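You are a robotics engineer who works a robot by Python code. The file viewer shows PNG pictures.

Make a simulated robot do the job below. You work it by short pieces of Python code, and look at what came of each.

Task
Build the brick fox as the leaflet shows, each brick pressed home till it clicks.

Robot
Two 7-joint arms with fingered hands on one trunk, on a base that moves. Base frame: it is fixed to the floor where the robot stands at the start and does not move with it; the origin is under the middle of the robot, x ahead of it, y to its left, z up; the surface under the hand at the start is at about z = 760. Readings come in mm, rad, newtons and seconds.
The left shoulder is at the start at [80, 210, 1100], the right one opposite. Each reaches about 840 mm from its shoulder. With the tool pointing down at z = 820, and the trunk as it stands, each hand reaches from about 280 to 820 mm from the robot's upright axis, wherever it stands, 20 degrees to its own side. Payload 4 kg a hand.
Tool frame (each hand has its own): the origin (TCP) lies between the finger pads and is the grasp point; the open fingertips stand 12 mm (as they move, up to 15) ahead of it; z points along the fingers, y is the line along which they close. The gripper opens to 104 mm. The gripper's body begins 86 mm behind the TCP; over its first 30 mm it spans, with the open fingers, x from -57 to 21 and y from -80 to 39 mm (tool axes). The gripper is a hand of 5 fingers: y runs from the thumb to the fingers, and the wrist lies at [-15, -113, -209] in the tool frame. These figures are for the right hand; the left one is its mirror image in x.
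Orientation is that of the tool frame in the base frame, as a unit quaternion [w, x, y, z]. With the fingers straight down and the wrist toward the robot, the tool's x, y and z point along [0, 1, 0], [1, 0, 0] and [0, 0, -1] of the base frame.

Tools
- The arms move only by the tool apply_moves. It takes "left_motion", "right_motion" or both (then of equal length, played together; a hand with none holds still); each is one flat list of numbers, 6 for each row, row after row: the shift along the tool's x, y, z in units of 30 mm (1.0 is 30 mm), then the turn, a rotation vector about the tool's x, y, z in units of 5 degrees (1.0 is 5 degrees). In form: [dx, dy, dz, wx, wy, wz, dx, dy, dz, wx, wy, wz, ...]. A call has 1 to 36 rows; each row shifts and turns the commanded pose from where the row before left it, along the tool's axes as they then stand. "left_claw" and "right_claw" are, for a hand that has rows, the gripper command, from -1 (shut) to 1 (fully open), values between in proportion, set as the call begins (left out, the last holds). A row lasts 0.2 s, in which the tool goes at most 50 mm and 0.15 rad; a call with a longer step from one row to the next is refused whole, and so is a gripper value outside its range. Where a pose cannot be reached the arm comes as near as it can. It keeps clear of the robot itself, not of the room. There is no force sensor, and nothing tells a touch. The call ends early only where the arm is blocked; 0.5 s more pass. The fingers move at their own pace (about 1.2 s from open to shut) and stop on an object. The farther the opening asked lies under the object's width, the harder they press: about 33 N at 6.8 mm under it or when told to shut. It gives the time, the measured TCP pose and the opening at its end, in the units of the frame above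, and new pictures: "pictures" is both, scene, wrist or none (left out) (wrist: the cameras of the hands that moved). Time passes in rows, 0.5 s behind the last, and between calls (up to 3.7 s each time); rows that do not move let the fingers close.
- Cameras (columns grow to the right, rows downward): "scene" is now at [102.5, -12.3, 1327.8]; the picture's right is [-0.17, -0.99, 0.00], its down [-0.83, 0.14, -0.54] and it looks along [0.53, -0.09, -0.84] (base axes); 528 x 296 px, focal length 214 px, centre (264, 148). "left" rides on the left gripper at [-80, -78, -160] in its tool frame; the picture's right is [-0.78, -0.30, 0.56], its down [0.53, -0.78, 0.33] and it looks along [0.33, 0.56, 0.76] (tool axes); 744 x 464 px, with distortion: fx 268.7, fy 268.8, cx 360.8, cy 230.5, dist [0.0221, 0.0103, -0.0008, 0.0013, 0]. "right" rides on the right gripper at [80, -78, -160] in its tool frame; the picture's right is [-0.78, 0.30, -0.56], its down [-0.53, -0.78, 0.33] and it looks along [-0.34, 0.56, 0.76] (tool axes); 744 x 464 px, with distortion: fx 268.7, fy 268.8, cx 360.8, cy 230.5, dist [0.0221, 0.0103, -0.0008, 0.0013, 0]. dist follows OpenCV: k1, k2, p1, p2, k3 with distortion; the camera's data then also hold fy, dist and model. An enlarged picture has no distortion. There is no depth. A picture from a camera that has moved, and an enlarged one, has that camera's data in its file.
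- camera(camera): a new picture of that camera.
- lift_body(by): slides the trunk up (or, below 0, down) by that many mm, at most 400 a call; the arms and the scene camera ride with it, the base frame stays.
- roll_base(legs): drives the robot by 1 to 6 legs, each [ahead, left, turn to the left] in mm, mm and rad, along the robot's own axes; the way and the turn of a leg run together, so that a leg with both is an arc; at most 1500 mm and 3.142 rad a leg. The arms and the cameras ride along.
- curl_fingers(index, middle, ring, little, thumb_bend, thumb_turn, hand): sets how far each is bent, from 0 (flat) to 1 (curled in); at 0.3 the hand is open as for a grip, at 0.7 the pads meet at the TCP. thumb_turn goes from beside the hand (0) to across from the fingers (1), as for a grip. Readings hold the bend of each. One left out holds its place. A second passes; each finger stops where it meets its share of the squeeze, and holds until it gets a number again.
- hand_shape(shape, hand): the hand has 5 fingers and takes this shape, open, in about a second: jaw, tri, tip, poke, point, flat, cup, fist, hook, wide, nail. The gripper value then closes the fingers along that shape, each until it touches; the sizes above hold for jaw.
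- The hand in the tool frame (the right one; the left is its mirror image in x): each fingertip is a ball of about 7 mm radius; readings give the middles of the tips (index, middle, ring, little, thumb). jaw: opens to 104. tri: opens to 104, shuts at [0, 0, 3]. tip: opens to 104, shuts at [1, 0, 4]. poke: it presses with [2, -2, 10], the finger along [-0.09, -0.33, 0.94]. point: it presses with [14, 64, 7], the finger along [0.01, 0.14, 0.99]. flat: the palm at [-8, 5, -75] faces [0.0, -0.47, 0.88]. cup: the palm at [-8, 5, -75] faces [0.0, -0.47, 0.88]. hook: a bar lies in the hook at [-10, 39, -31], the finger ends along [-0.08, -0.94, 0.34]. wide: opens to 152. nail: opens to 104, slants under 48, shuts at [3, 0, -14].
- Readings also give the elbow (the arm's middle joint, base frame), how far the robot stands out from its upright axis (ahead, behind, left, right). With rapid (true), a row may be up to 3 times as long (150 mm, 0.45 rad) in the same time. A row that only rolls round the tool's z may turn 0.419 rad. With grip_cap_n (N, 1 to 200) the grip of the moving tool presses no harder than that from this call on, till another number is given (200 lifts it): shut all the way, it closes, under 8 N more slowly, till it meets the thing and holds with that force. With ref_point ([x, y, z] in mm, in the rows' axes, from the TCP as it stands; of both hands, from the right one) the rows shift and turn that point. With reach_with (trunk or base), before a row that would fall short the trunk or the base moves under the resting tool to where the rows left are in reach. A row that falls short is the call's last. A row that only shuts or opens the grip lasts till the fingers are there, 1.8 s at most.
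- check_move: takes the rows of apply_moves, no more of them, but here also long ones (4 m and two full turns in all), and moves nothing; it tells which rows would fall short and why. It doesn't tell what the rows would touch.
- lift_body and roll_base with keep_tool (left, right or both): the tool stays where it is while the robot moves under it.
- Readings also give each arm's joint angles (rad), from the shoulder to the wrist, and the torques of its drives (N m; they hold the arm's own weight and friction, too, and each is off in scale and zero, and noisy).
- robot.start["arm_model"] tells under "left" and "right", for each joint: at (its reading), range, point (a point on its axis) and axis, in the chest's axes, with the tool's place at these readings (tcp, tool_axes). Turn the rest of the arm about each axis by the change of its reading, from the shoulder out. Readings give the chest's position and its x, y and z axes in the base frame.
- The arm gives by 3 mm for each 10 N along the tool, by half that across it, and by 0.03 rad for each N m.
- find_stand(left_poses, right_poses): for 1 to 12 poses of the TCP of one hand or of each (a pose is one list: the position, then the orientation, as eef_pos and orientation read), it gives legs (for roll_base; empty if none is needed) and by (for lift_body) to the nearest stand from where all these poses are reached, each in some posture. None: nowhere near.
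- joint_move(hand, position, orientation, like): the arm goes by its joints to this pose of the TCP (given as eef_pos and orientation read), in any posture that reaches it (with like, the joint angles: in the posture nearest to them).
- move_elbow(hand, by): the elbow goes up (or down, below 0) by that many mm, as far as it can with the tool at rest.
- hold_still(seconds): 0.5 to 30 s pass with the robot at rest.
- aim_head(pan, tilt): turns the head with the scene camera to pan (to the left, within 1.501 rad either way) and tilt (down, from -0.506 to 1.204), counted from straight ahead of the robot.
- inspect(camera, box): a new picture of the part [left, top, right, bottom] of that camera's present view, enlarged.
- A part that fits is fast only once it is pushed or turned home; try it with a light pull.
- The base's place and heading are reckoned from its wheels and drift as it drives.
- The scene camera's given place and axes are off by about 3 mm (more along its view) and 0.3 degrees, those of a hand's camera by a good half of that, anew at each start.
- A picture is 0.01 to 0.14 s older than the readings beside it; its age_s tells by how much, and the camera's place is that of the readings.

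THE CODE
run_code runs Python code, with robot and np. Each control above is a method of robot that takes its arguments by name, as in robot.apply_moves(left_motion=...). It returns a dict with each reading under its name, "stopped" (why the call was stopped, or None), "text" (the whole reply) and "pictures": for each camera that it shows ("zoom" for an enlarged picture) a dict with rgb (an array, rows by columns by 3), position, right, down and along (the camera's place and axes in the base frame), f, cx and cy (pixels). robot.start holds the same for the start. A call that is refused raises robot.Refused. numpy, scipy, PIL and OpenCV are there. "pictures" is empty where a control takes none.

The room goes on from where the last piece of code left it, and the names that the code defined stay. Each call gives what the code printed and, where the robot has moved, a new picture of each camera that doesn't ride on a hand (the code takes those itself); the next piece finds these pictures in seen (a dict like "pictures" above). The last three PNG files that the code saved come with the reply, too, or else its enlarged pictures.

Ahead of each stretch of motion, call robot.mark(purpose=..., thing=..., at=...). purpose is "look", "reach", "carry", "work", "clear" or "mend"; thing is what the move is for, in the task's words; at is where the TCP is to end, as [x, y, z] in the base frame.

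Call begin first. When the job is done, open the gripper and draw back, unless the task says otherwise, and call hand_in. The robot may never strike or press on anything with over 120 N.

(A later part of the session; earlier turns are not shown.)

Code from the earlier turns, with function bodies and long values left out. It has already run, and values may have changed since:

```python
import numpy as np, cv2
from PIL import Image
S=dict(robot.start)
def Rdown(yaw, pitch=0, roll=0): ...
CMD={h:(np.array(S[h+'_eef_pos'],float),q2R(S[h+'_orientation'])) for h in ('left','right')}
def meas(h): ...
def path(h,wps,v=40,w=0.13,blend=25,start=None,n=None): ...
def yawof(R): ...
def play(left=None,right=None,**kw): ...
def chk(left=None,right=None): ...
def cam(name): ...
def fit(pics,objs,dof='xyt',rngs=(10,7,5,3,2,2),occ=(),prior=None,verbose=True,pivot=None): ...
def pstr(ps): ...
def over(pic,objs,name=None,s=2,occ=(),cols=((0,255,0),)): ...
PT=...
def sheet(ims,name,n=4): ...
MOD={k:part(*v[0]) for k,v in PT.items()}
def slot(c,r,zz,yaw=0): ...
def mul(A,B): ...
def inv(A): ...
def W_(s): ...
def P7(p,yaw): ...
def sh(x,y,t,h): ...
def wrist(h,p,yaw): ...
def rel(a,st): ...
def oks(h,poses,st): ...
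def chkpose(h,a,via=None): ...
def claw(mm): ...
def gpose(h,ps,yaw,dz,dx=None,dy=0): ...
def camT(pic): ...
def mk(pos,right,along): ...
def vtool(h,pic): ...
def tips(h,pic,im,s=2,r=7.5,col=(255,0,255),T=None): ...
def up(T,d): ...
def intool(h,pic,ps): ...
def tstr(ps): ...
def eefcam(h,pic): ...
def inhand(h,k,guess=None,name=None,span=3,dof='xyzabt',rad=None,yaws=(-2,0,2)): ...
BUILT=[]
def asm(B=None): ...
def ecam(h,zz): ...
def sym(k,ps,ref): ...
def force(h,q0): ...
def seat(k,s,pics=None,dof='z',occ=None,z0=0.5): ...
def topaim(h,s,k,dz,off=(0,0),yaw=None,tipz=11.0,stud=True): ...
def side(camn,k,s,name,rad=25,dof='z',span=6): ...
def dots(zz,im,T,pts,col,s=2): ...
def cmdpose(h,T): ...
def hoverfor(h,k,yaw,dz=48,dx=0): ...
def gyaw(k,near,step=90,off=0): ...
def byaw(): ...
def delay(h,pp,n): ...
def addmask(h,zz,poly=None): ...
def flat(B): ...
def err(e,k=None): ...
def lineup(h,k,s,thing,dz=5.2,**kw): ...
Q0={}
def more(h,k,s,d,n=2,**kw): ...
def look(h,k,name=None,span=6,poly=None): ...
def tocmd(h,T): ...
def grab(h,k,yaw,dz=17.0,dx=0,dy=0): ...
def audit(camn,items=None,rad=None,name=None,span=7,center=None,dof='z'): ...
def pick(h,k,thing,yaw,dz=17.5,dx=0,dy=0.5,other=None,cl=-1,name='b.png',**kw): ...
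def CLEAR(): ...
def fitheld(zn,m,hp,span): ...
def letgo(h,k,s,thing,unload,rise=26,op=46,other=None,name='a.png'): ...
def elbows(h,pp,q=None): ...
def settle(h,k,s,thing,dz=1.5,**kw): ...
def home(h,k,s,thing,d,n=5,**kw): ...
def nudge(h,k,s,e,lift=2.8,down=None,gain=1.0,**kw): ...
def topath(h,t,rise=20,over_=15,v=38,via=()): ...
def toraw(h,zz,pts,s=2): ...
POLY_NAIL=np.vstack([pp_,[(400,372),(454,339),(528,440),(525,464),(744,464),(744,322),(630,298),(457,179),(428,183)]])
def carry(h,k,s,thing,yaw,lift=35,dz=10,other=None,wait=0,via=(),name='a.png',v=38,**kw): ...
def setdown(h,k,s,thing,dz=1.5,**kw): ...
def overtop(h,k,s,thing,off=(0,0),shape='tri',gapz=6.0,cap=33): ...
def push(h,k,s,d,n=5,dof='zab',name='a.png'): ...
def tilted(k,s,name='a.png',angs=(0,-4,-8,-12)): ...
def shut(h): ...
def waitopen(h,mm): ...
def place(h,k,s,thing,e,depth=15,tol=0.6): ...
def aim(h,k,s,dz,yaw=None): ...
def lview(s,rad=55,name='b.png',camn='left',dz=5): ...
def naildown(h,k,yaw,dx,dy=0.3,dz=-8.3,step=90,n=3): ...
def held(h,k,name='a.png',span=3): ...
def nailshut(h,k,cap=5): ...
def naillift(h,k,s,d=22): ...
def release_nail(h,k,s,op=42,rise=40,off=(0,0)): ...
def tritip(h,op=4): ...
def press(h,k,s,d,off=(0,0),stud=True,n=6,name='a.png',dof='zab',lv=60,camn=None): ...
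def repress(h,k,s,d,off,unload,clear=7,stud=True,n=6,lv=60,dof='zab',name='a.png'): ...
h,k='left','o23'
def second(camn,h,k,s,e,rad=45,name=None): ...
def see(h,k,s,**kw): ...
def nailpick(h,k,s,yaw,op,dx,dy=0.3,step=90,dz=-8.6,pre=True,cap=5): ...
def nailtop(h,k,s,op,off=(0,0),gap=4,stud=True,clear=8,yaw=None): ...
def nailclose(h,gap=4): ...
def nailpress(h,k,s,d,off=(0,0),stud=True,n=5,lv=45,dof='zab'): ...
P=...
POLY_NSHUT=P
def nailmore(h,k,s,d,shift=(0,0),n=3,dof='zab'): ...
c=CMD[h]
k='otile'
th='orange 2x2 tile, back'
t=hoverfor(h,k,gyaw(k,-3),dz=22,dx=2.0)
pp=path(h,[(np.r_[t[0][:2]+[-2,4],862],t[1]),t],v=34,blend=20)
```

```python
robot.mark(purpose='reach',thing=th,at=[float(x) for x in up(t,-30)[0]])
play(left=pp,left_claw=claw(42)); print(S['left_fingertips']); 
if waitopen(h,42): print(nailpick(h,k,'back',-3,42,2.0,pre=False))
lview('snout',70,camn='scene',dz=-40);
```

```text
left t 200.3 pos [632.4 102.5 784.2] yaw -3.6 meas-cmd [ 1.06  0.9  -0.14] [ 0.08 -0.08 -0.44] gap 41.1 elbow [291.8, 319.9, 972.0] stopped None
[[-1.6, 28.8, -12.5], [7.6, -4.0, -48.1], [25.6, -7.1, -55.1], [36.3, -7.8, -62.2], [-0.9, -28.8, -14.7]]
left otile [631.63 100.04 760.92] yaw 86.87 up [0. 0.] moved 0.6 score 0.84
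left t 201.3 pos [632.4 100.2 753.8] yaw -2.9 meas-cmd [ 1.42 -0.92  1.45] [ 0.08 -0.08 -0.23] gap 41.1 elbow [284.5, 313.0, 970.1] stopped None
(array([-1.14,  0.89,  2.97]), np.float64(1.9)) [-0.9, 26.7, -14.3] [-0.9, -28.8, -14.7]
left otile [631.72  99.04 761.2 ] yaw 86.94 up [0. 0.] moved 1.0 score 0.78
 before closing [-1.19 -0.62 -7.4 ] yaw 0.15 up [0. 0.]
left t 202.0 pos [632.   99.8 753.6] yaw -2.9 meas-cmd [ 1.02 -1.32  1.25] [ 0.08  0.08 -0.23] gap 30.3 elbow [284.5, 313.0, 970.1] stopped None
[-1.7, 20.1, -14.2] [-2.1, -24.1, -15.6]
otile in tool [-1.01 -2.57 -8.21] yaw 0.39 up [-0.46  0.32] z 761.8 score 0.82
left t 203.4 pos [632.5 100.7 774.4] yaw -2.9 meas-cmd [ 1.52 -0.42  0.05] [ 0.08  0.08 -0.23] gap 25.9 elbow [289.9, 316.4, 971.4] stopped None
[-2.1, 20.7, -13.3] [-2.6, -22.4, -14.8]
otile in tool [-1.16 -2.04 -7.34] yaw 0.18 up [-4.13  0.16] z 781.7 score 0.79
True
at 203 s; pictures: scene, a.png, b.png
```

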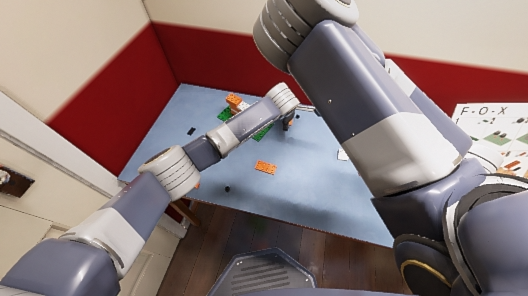

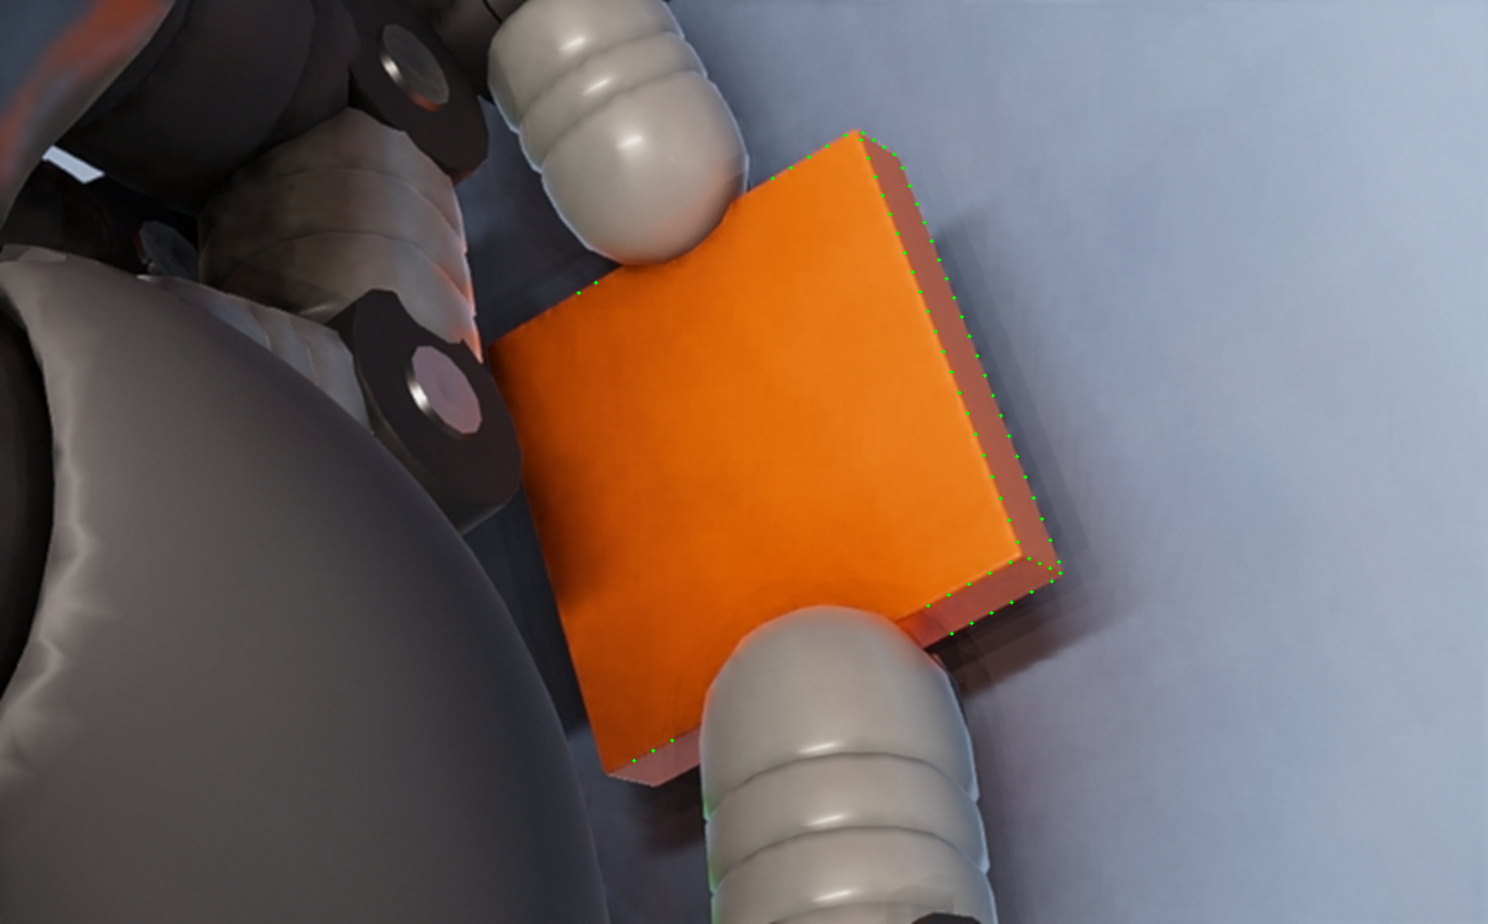

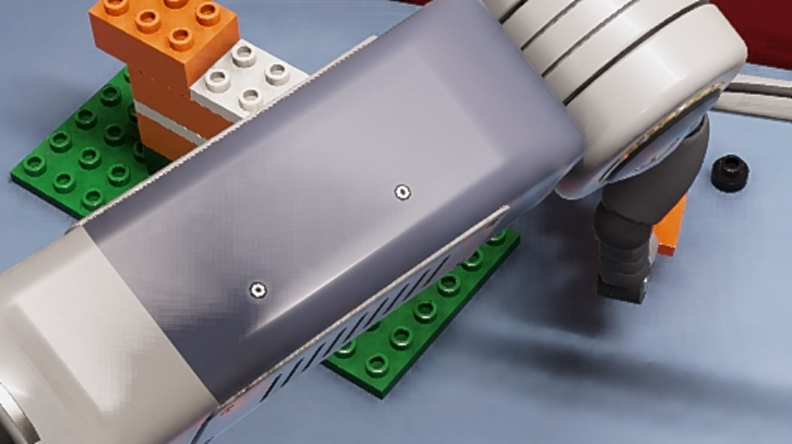

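```python
OFF=np.array([4,0,0.]); c=CMD[h]
e=carry(h,k,'back',th,byaw()+90,lift=60,dz=9,v=34,via=[((c[0][0],c[0][1]+3,860),c[1])]); OFF=np.zeros(3); second('scene',h,k,'back',e,name='b.png');
```

```text
every row is in reach
left fingertips at the last pose, as now bent (base frame): [[640.0, 241.0, 855.0], [625.0, 263.0, 898.0], [630.0, 280.0, 902.0], [634.0, 291.0, 908.0], [602.0, 259.0, 856.0]]
left t 205.7 pos [621.3 249.3 841. ] yaw -25.0 meas-cmd [-0.77 -1.14  0.06] [0.02 0.03 0.02] gap 25.9 elbow [257.5, 423.6, 969.1] stopped None
base [622.53 253.68 761.7 ] yaw -115.38 up [-0.05  0.02] score 0.51
otile in tool [-0.99 -1.97 -7.12] yaw 0.07 up [-7.38  0.01] score 0.70
otile rel. to slot [ 4.95 -1.15  9.67] yaw 0.32 up [ 3.21 -0.1 ]
scene base 0.51 otile [2.79 0.78 6.82] yaw 0.35 up [ 3.21 -0.1 ] 0.68
at 206 s; pictures: scene, a.png, b.png
```

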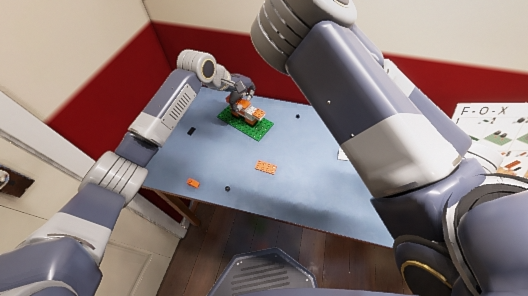

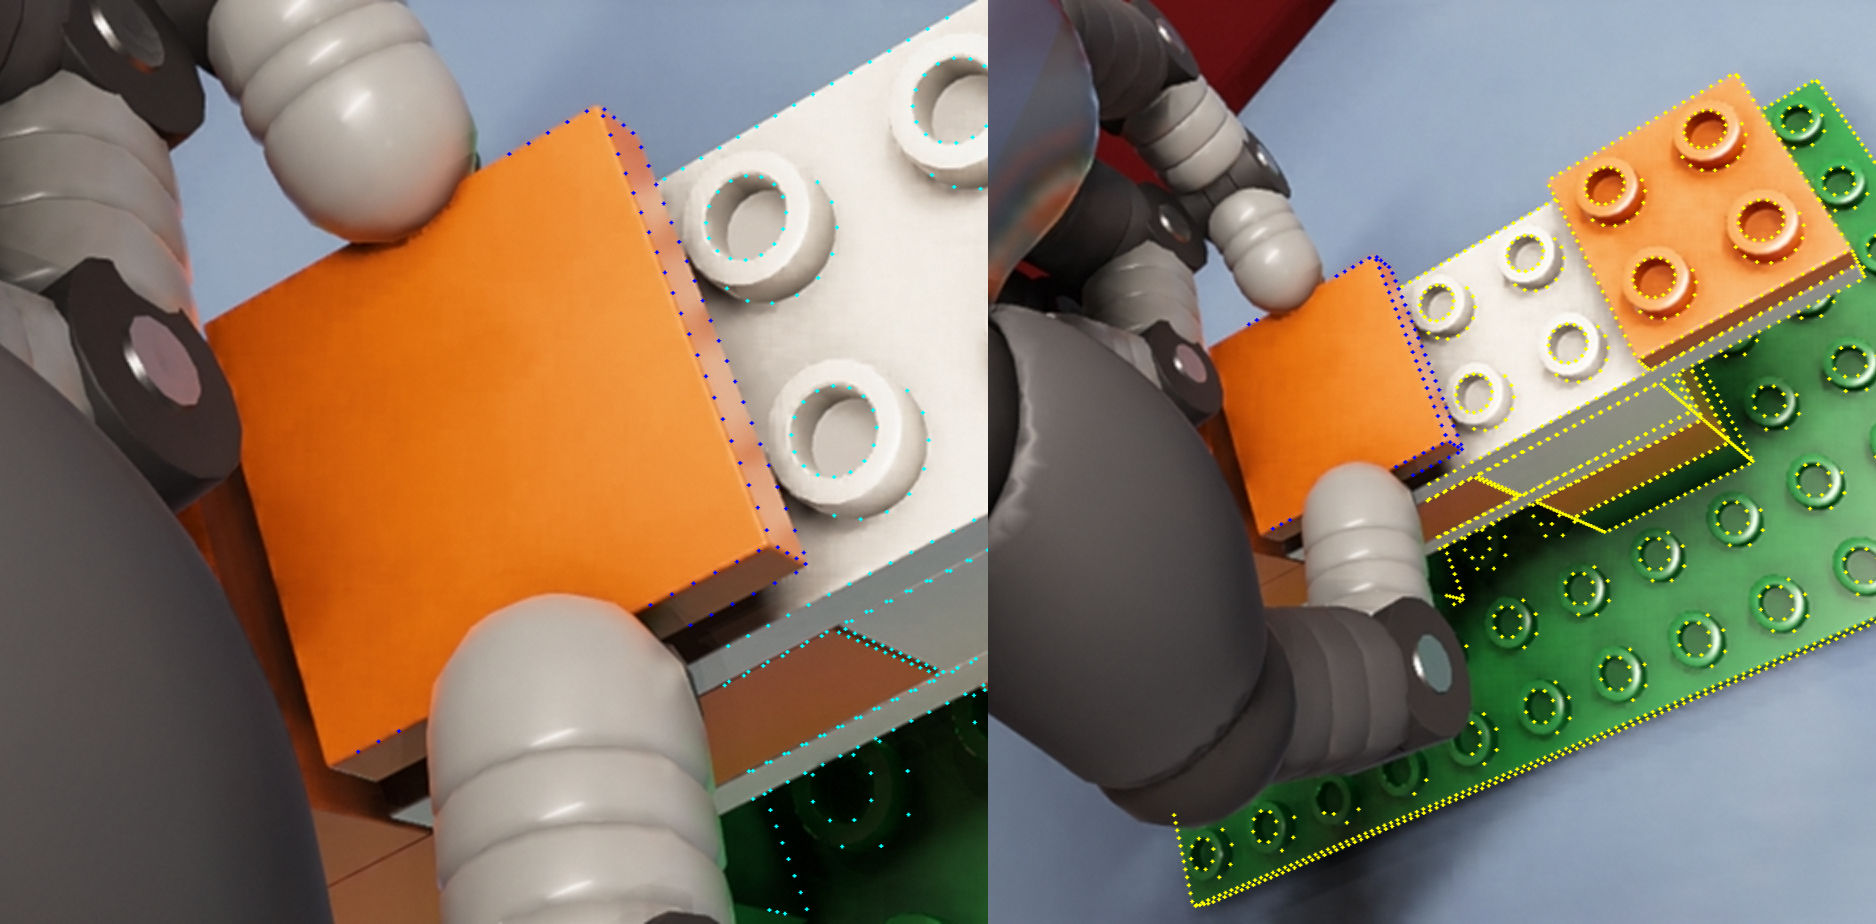

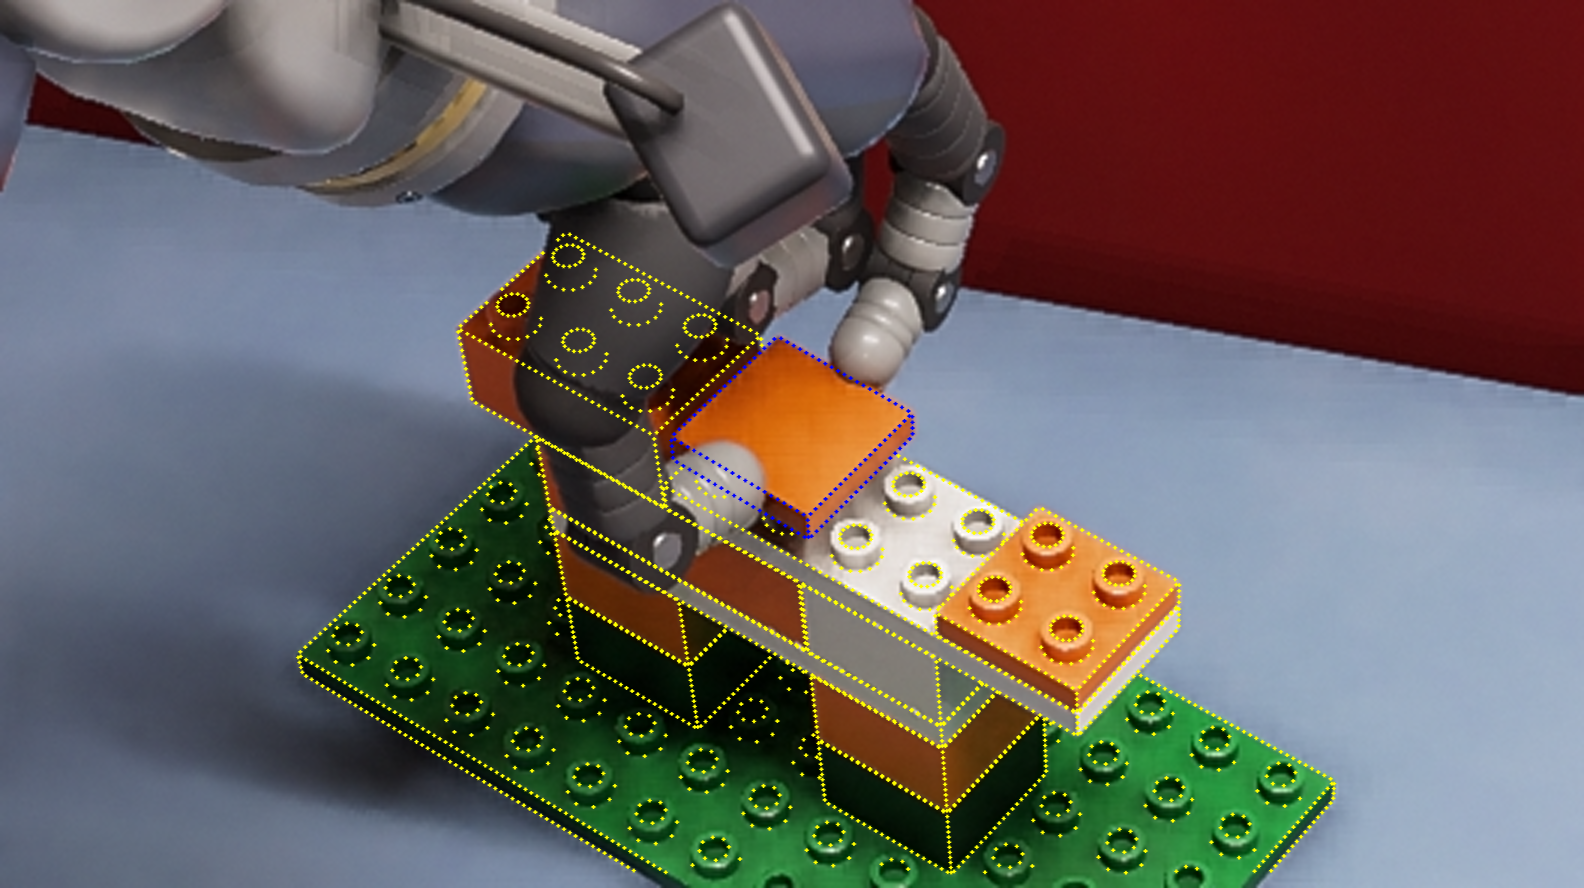

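```python
def darkmask(zz,E=None):
    """mask the fingers by their colour: grey or dark, not orange"""
    z2=dict(zz); z2['mask']=None; return z2
z2={k_:v for k_,v in see.zn.items() if k_!='mask'}
T=W_('back'); A=asm()
o=fit(z2,[(MOD[k],mul(T,e))],'xyzabt',rngs=(4,3,2,2),verbose=False,occ=A); print(pstr(mul(inv(T),o[0][1])),fit.score)
im=over(z2,o,s=3,cols=[(0,0,255)]); Image.fromarray(im[100:1300,550:1800]).save('a.png')
```

```text
[ 4.87 -1.02  9.29] yaw 0.27 up [ 2.82 -0.05] 0.5755823055088592
at 206 s; pictures: a.png
```

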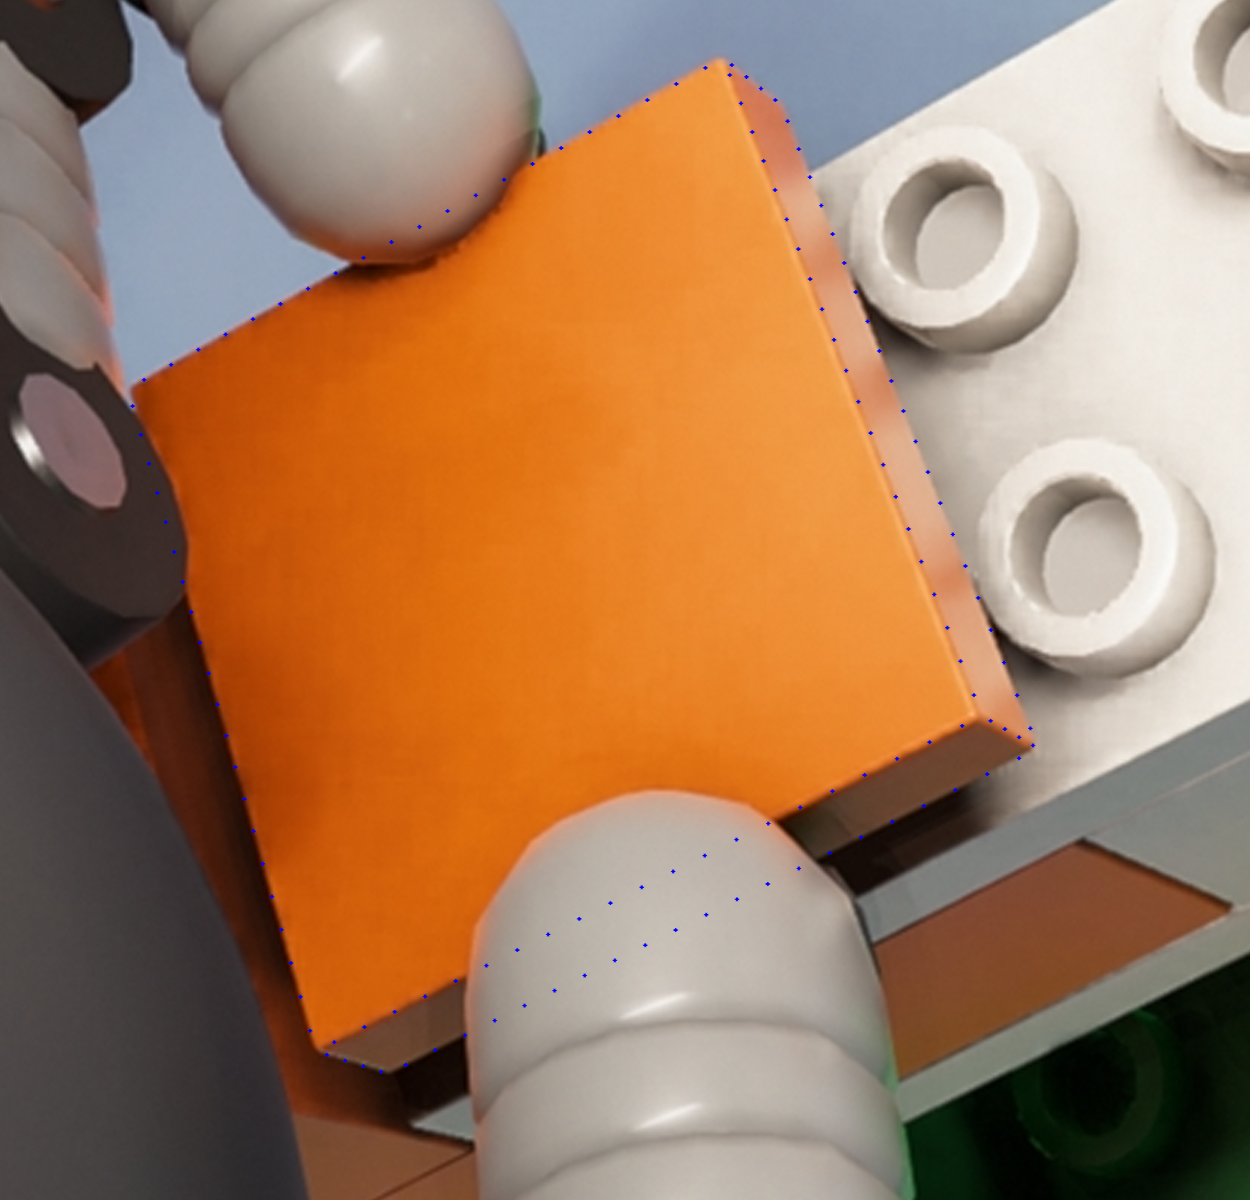

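```python
OFF=np.array([0.5,0,0.]); e=lineup(h,k,'back',th,dz=5.6); OFF=np.zeros(3)
if err(e,k)<2.0 and see.hs>0.4:
    e=setdown(h,k,'back',th,dz=1.5)
    if err(e,k)>0.55 and err(e,k)<2.5 and see.hs>0.35: e=nudge(h,k,'back',e,lift=2.2,down=3.0)
print(err(e,k)); lview('back',50,camn='scene');
```

```text
left t 206.5 pos [625.1 254.3 837.8] yaw -25.6 meas-cmd [0.26 0.7  0.94] [ 0.15  0.21 -0.23] gap 25.9 elbow [260.0, 423.5, 968.9] stopped None
Traceback (most recent call last):
  File "code126", line 2, in <module>
    OFF=np.array([0.5,0,0.]); e=lineup(h,k,'back',th,dz=5.6); OFF=np.zeros(3)
                                ~~~~~~^^^^^^^^^^^^^^^^^^^^^^
  File "code41", line 8, in lineup
    play(**{h:path(h,[t],n=2)}); return see(h,k,s,span=3,**kw)
                                        ~~~^^^^^^^^^^^^^^^^^^^
  File "code113", line 11, in see
    o=fit(see.zn,[(m,g)],'xyzab' if rd else 'xyzabt',rngs=(5,4,3,2,2),verbose=False,occ=A,prior={'a':1.0,'b':1.0} if rd else None)
  File "code13", line 90, in fit
    W=np.concatenate([d[4] for d in D]); v=x6[idx].copy()
ValueError: need at least one array to concatenate
at 207 s; pictures: scene, 865_zoom.png, 866_zoom.png
```

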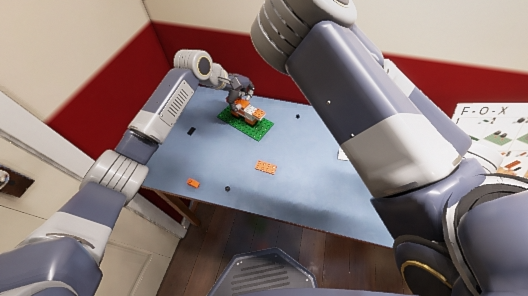

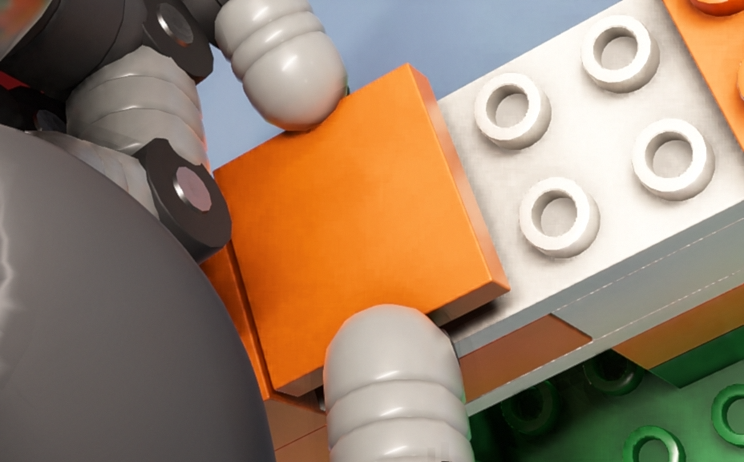

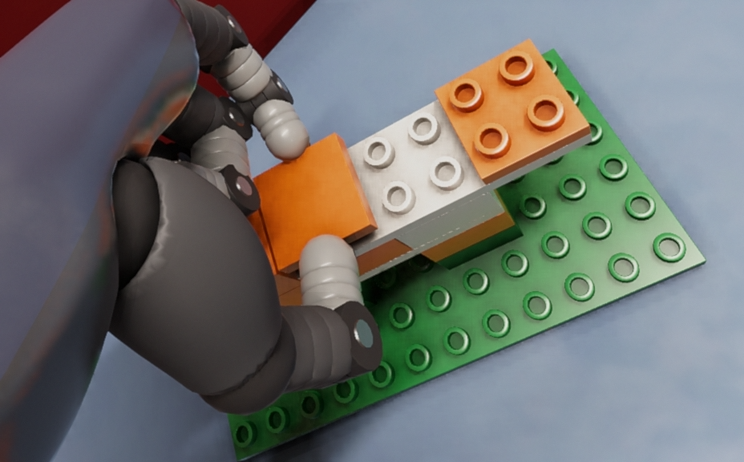

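```python
OFF=np.zeros(3)
_fit0=globals().get('_fit0',fit)
class _F:
    score=0
    def __call__(self,pics,objs,*a,**kw):
        globals()['fit']=_fit0
        try: o=_fit0(pics,objs,*a,**kw); self.score=_fit0.score
        except ValueError: o=objs; self.score=0
        finally: globals()['fit']=self
        return o
fit=_F()
e=see(h,k,'back',span=3); print(err(e,k))
```

```text
base [622.91 255.49 761.99] yaw -115.43 up [-0.02 -0.02] score 0.51
otile in tool [-0.93 -1.93 -7.03] yaw 0.07 up [-7.44 -0.11] score 0.63
otile rel. to slot [0.11 0.6  6.11] yaw -0.20 up [0.08 0.06]
0.6371135487272238
at 207 s; pictures: a.png
```

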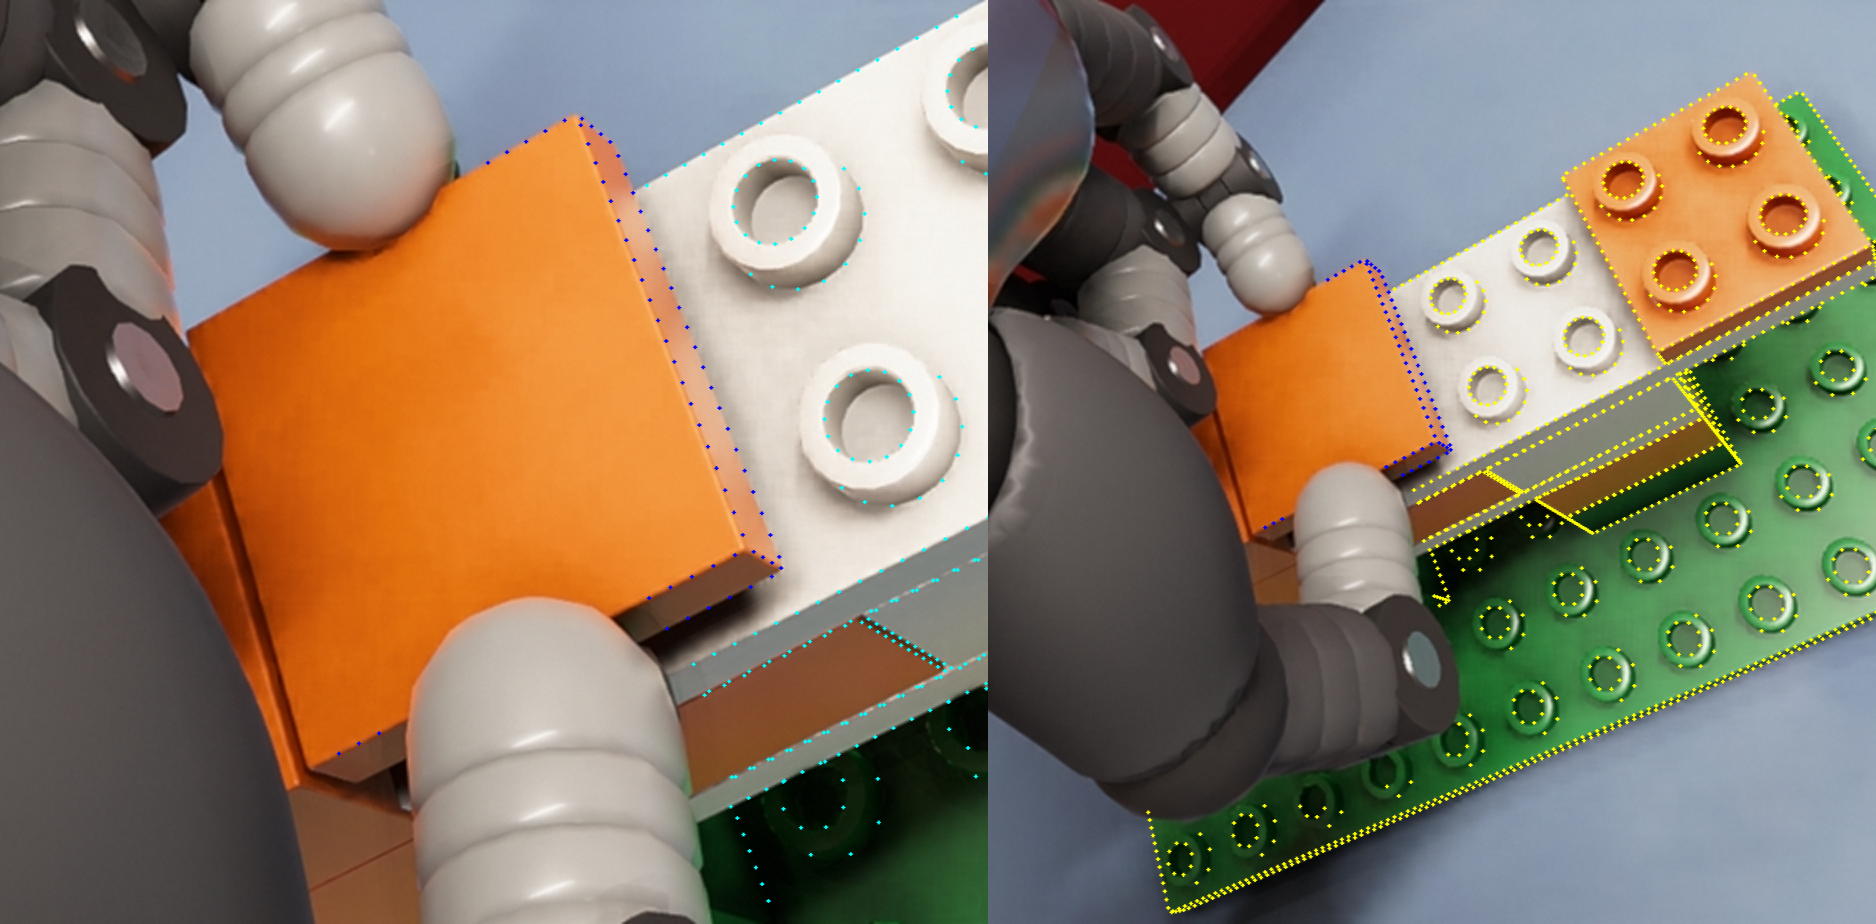

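```python
e=setdown(h,k,'back',th,dz=1.5)
if err(e,k)>0.55 and err(e,k)<2.5 and see.hs>0.35: e=nudge(h,k,'back',e,lift=2.2,down=3.0)
print(err(e,k)); lview('back',50,camn='scene');
```

```text
left t 207.4 pos [624.9 253.8 834. ] yaw -24.9 meas-cmd [ 0.55 -0.16  1.75] [-0.22 -0.03  0.26] gap 26.1 elbow [256.6, 418.7, 965.4] stopped None
force (array([-1.24,  0.87,  3.62]), np.float64(2.7))
base [623.23 254.69 760.84] yaw -115.15 up [-0.09 -0.08] score 0.51
otile in tool [-1.   -2.01 -7.31] yaw 0.06 up [-8.37 -0.35] score 0.65
otile rel. to slot [-0.04 -0.08  3.73] yaw 0.23 up [ 0.63 -0.57]
0.11947054327995474
at 207 s; pictures: scene, a.png, b.png
```

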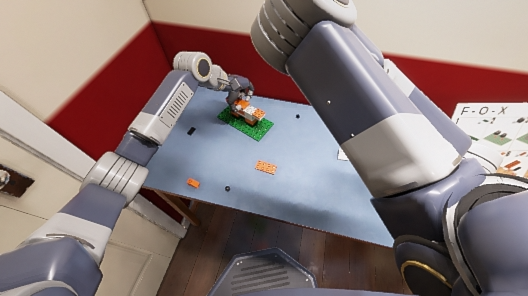

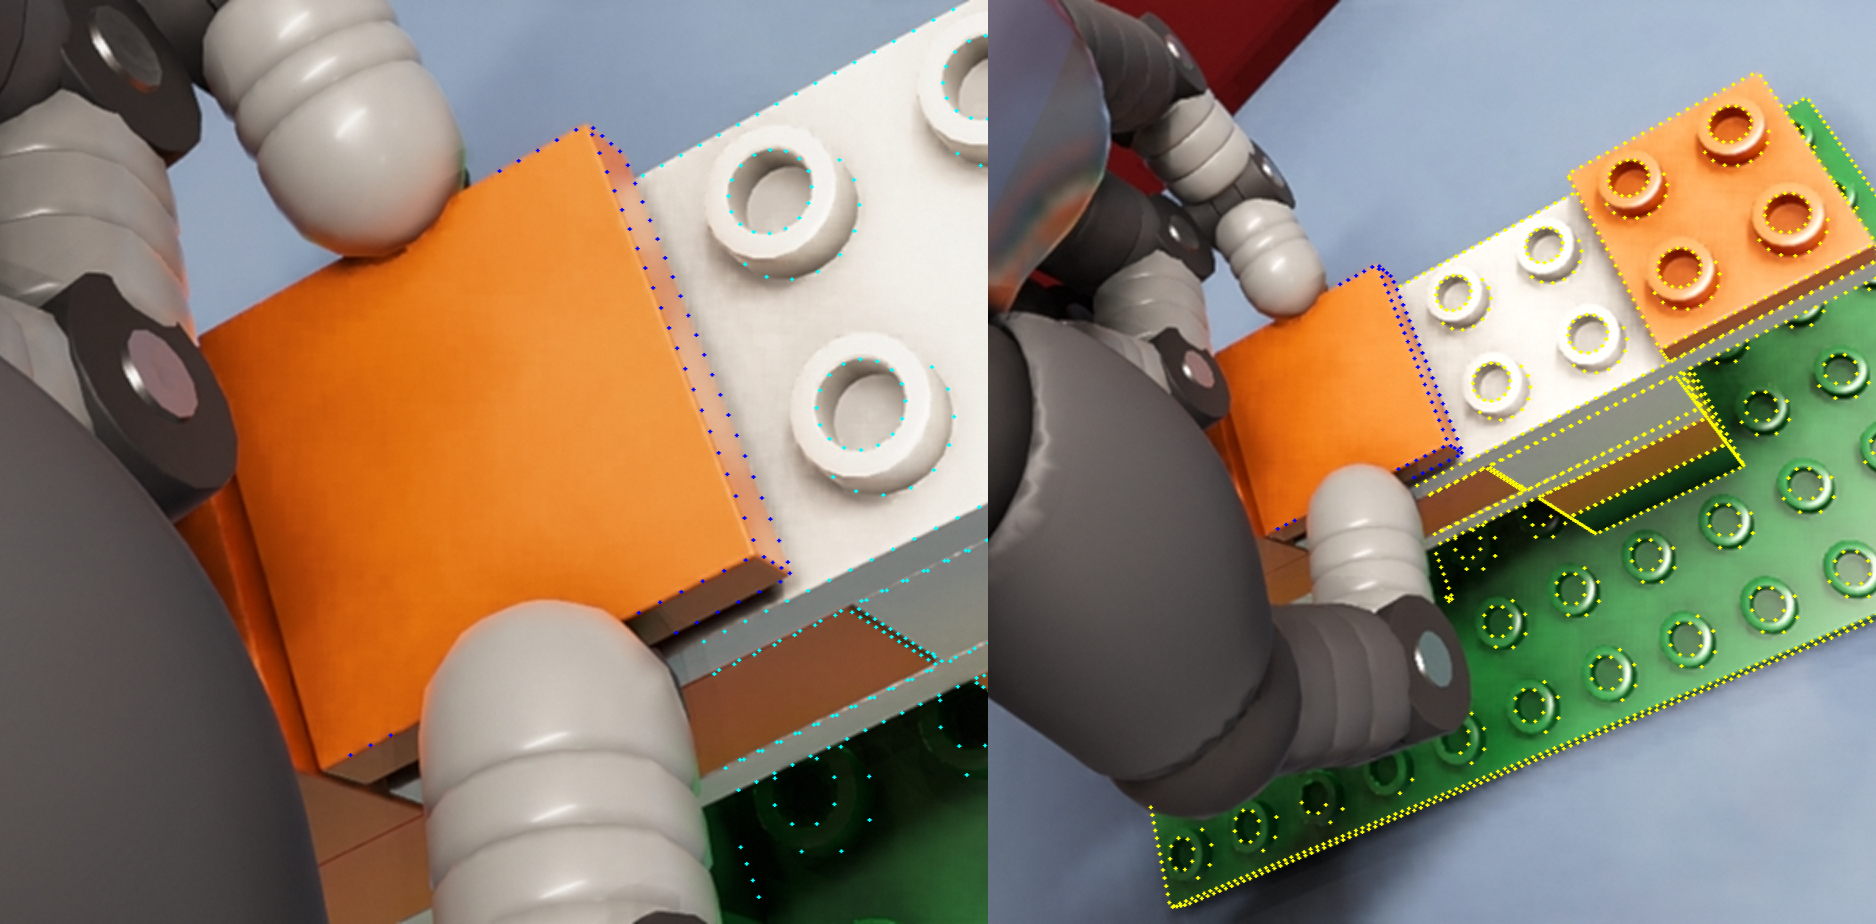

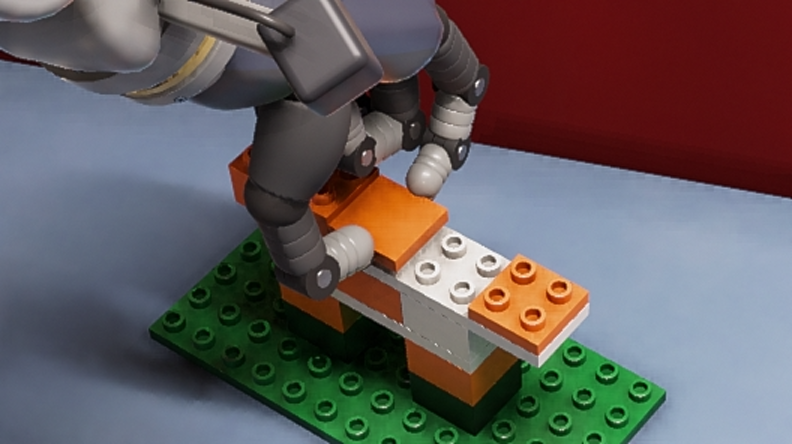

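```python
e=nailtop(h,k,'back',40,stud=False)
if 1.5<e[0][2]<4.4 and fit.score>0.35 and nailclose(h): e=nailpress(h,k,'back',16,stud=False,n=6)
```

```text
left t 208.8 pos [624.6 258.  846.6] yaw -25.1 meas-cmd [1.01 1.   2.06] [-0.23 -0.06  0.04] gap 40.2 elbow [258.4, 423.0, 972.1] stopped None
[-0.5, 27.0, -13.7] [-0.4, -27.8, -15.0]
base [622.83 255.28 762.96] yaw -115.35 up [ 0.02 -0.  ] score 0.51
seat otile [ 0.   -0.    3.39] yaw 0.00 up [-0. -0.] score 0.48
seat otile [ 0.   -0.    3.38] yaw -0.01 up [-0.75 -0.7 ] score 0.81
left t 211.0 pos [624.6 257.9 846.6] yaw -25.1 meas-cmd [1.01 0.9  2.06] [-0.23 -0.06  0.04] gap 3.2 elbow [258.4, 423.0, 972.1] stopped None
[ -4.2   8.3 -14.2] [ -1.2  -9.5 -15. ]
left t 212.9 pos [627.6 256.3 831.9] yaw -24.9 meas-cmd [ 4.06 -0.26 10.8 ] [-0.56 -0.82  0.2 ] gap 5.2 elbow [254.8, 422.5, 965.7] stopped None
force (array([ 3.46,  0.8 , 17.62]), np.float64(19.5)) [-4.5, 5.5, -17.6] [-3.2, -6.3, -18.0]
base [622.48 254.63 760.61] yaw -115.19 up [0.03 0.07] score 0.52
seat otile [0.   0.   0.18] yaw 0.00 up [-0. -0.] score 0.54
seat otile [-0.   -0.   -0.61] yaw 0.01 up [-2.97  0.41] score 0.75
scene base [625.39 257.27 756.74] yaw -115.15 up [0. 0.] 0.54
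seat otile [ 0.    0.   -0.01] yaw -0.00 up [0.  0.7] score 0.49
at 213 s; pictures: scene, a.png, b.png
```

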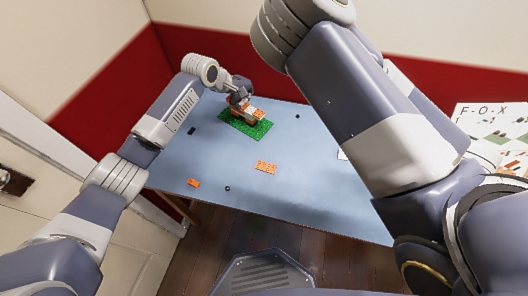

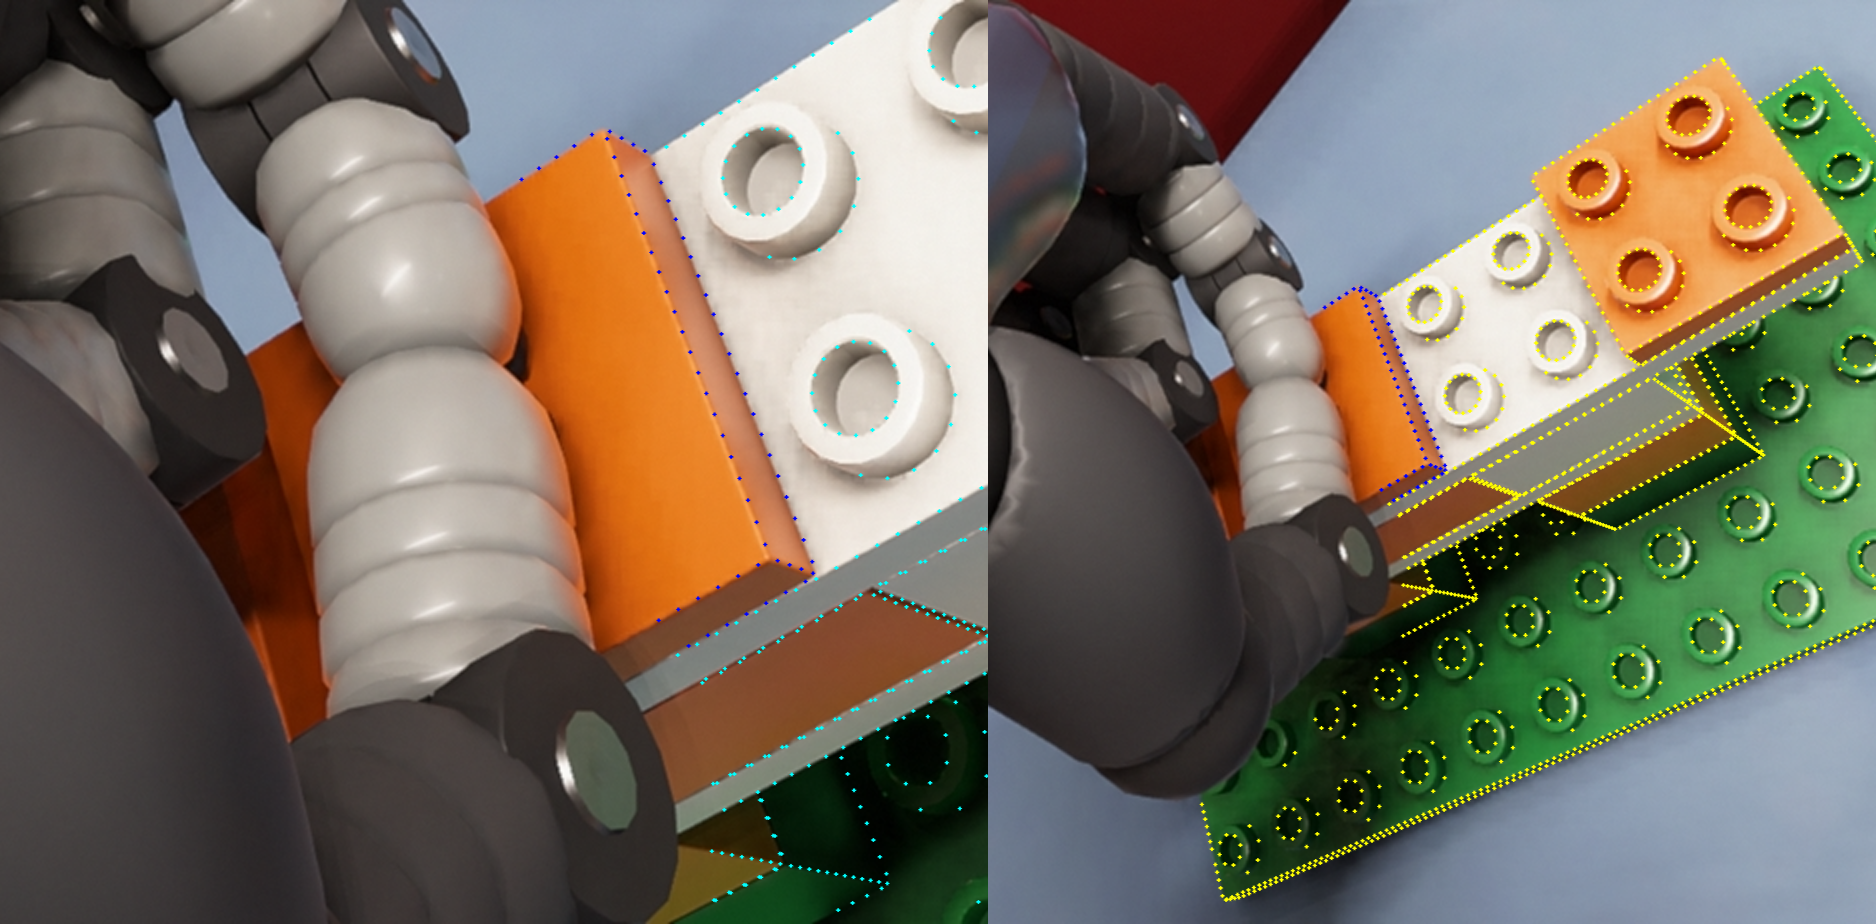

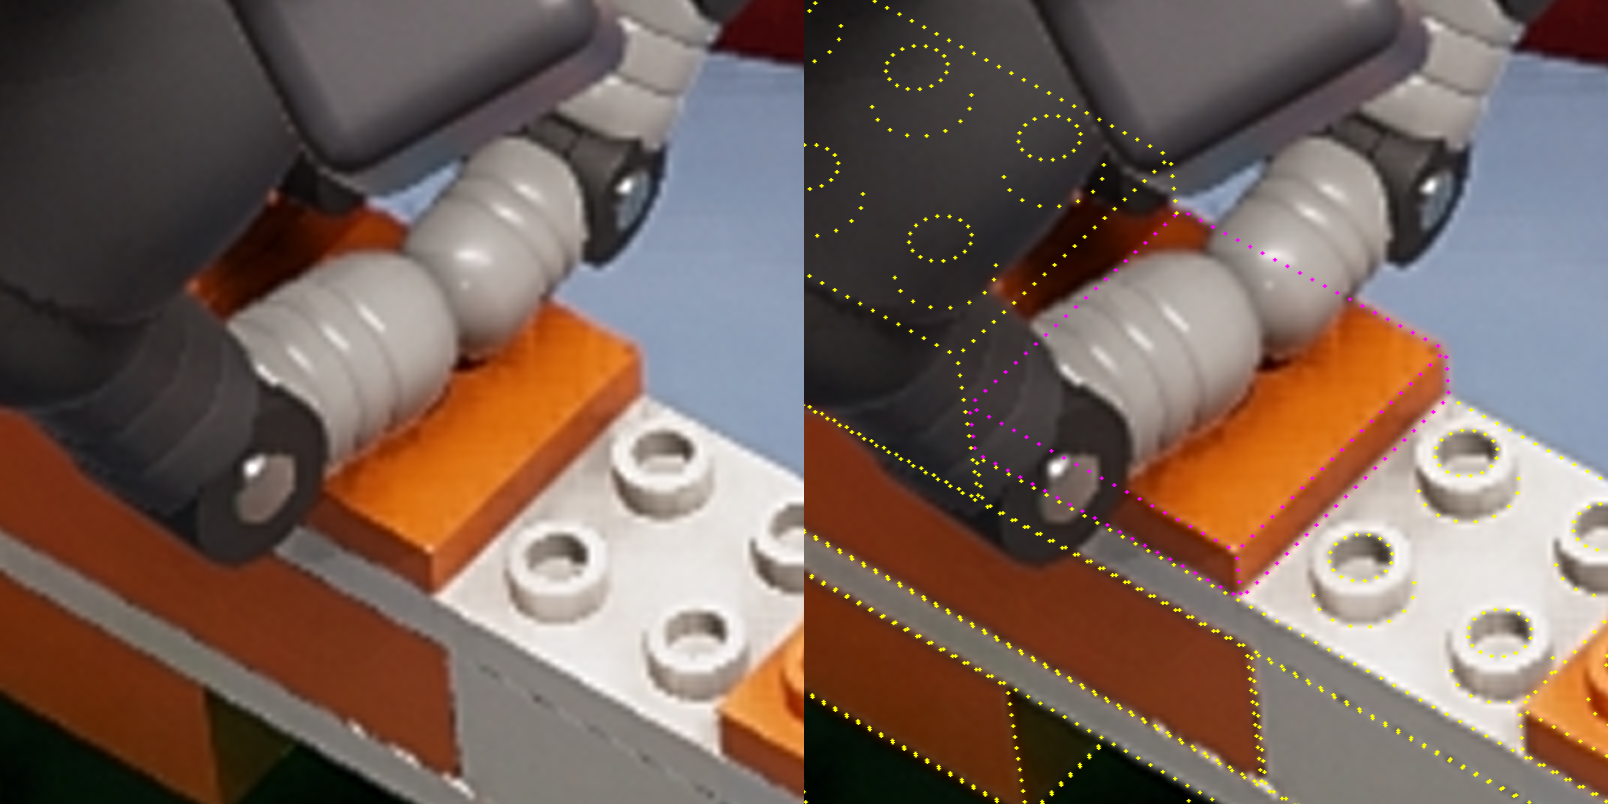

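```python
BUILT.append(('otile','back'))
c=CMD[h]; robot.mark(purpose='clear',thing=th,at=[float(x) for x in up(c,52)[0]])
play(left=path(h,[up(c,52)],n=3)); see(h,k,'back',held=False,span=3,poly=POLY_NAIL); seat(k,'back',dof='zab'); side('scene',k,'back','b.png',rad=30,dof='zab')
held('right','orangeC','c.png')
tL=hoverfor('left','btile',gyaw('btile',-13,180),dz=22,dx=2.0); print(tL[0],gyaw('btile',-13,180))
pl=path('left',[((600,300,885),Rdown(-22)),((545,420,840),Rdown(-14)),tL],v=38)
```

```text
left t 214.0 pos [624.5 258.2 873.7] yaw -25.0 meas-cmd [0.96 1.64 0.6 ] [-0.    0.22  0.1 ] gap 4.6 elbow [264.9, 424.4, 981.4] stopped None
base [621.96 255.91 761.65] yaw -115.26 up [ 0.08 -0.05] score 0.53
seat otile [-0.   -0.    0.05] yaw -0.00 up [-0. -0.] score 0.66
seat otile [ 0.    0.   -0.02] yaw -0.00 up [-0.42  0.11] score 0.73
scene base [625.28 257.16 756.94] yaw -115.16 up [0. 0.] 0.57
seat otile [0.   0.   0.05] yaw 0.00 up [-0.12  0.4 ] score 0.77
orangeC in tool [-0.85 -1.65 16.54] yaw -0.52 up [0.06 0.05] z 867.0 score 0.56
[541.64 431.96 782.  ] -13.42011026611968
at 214 s; pictures: scene, a.png, b.png, c.png
```

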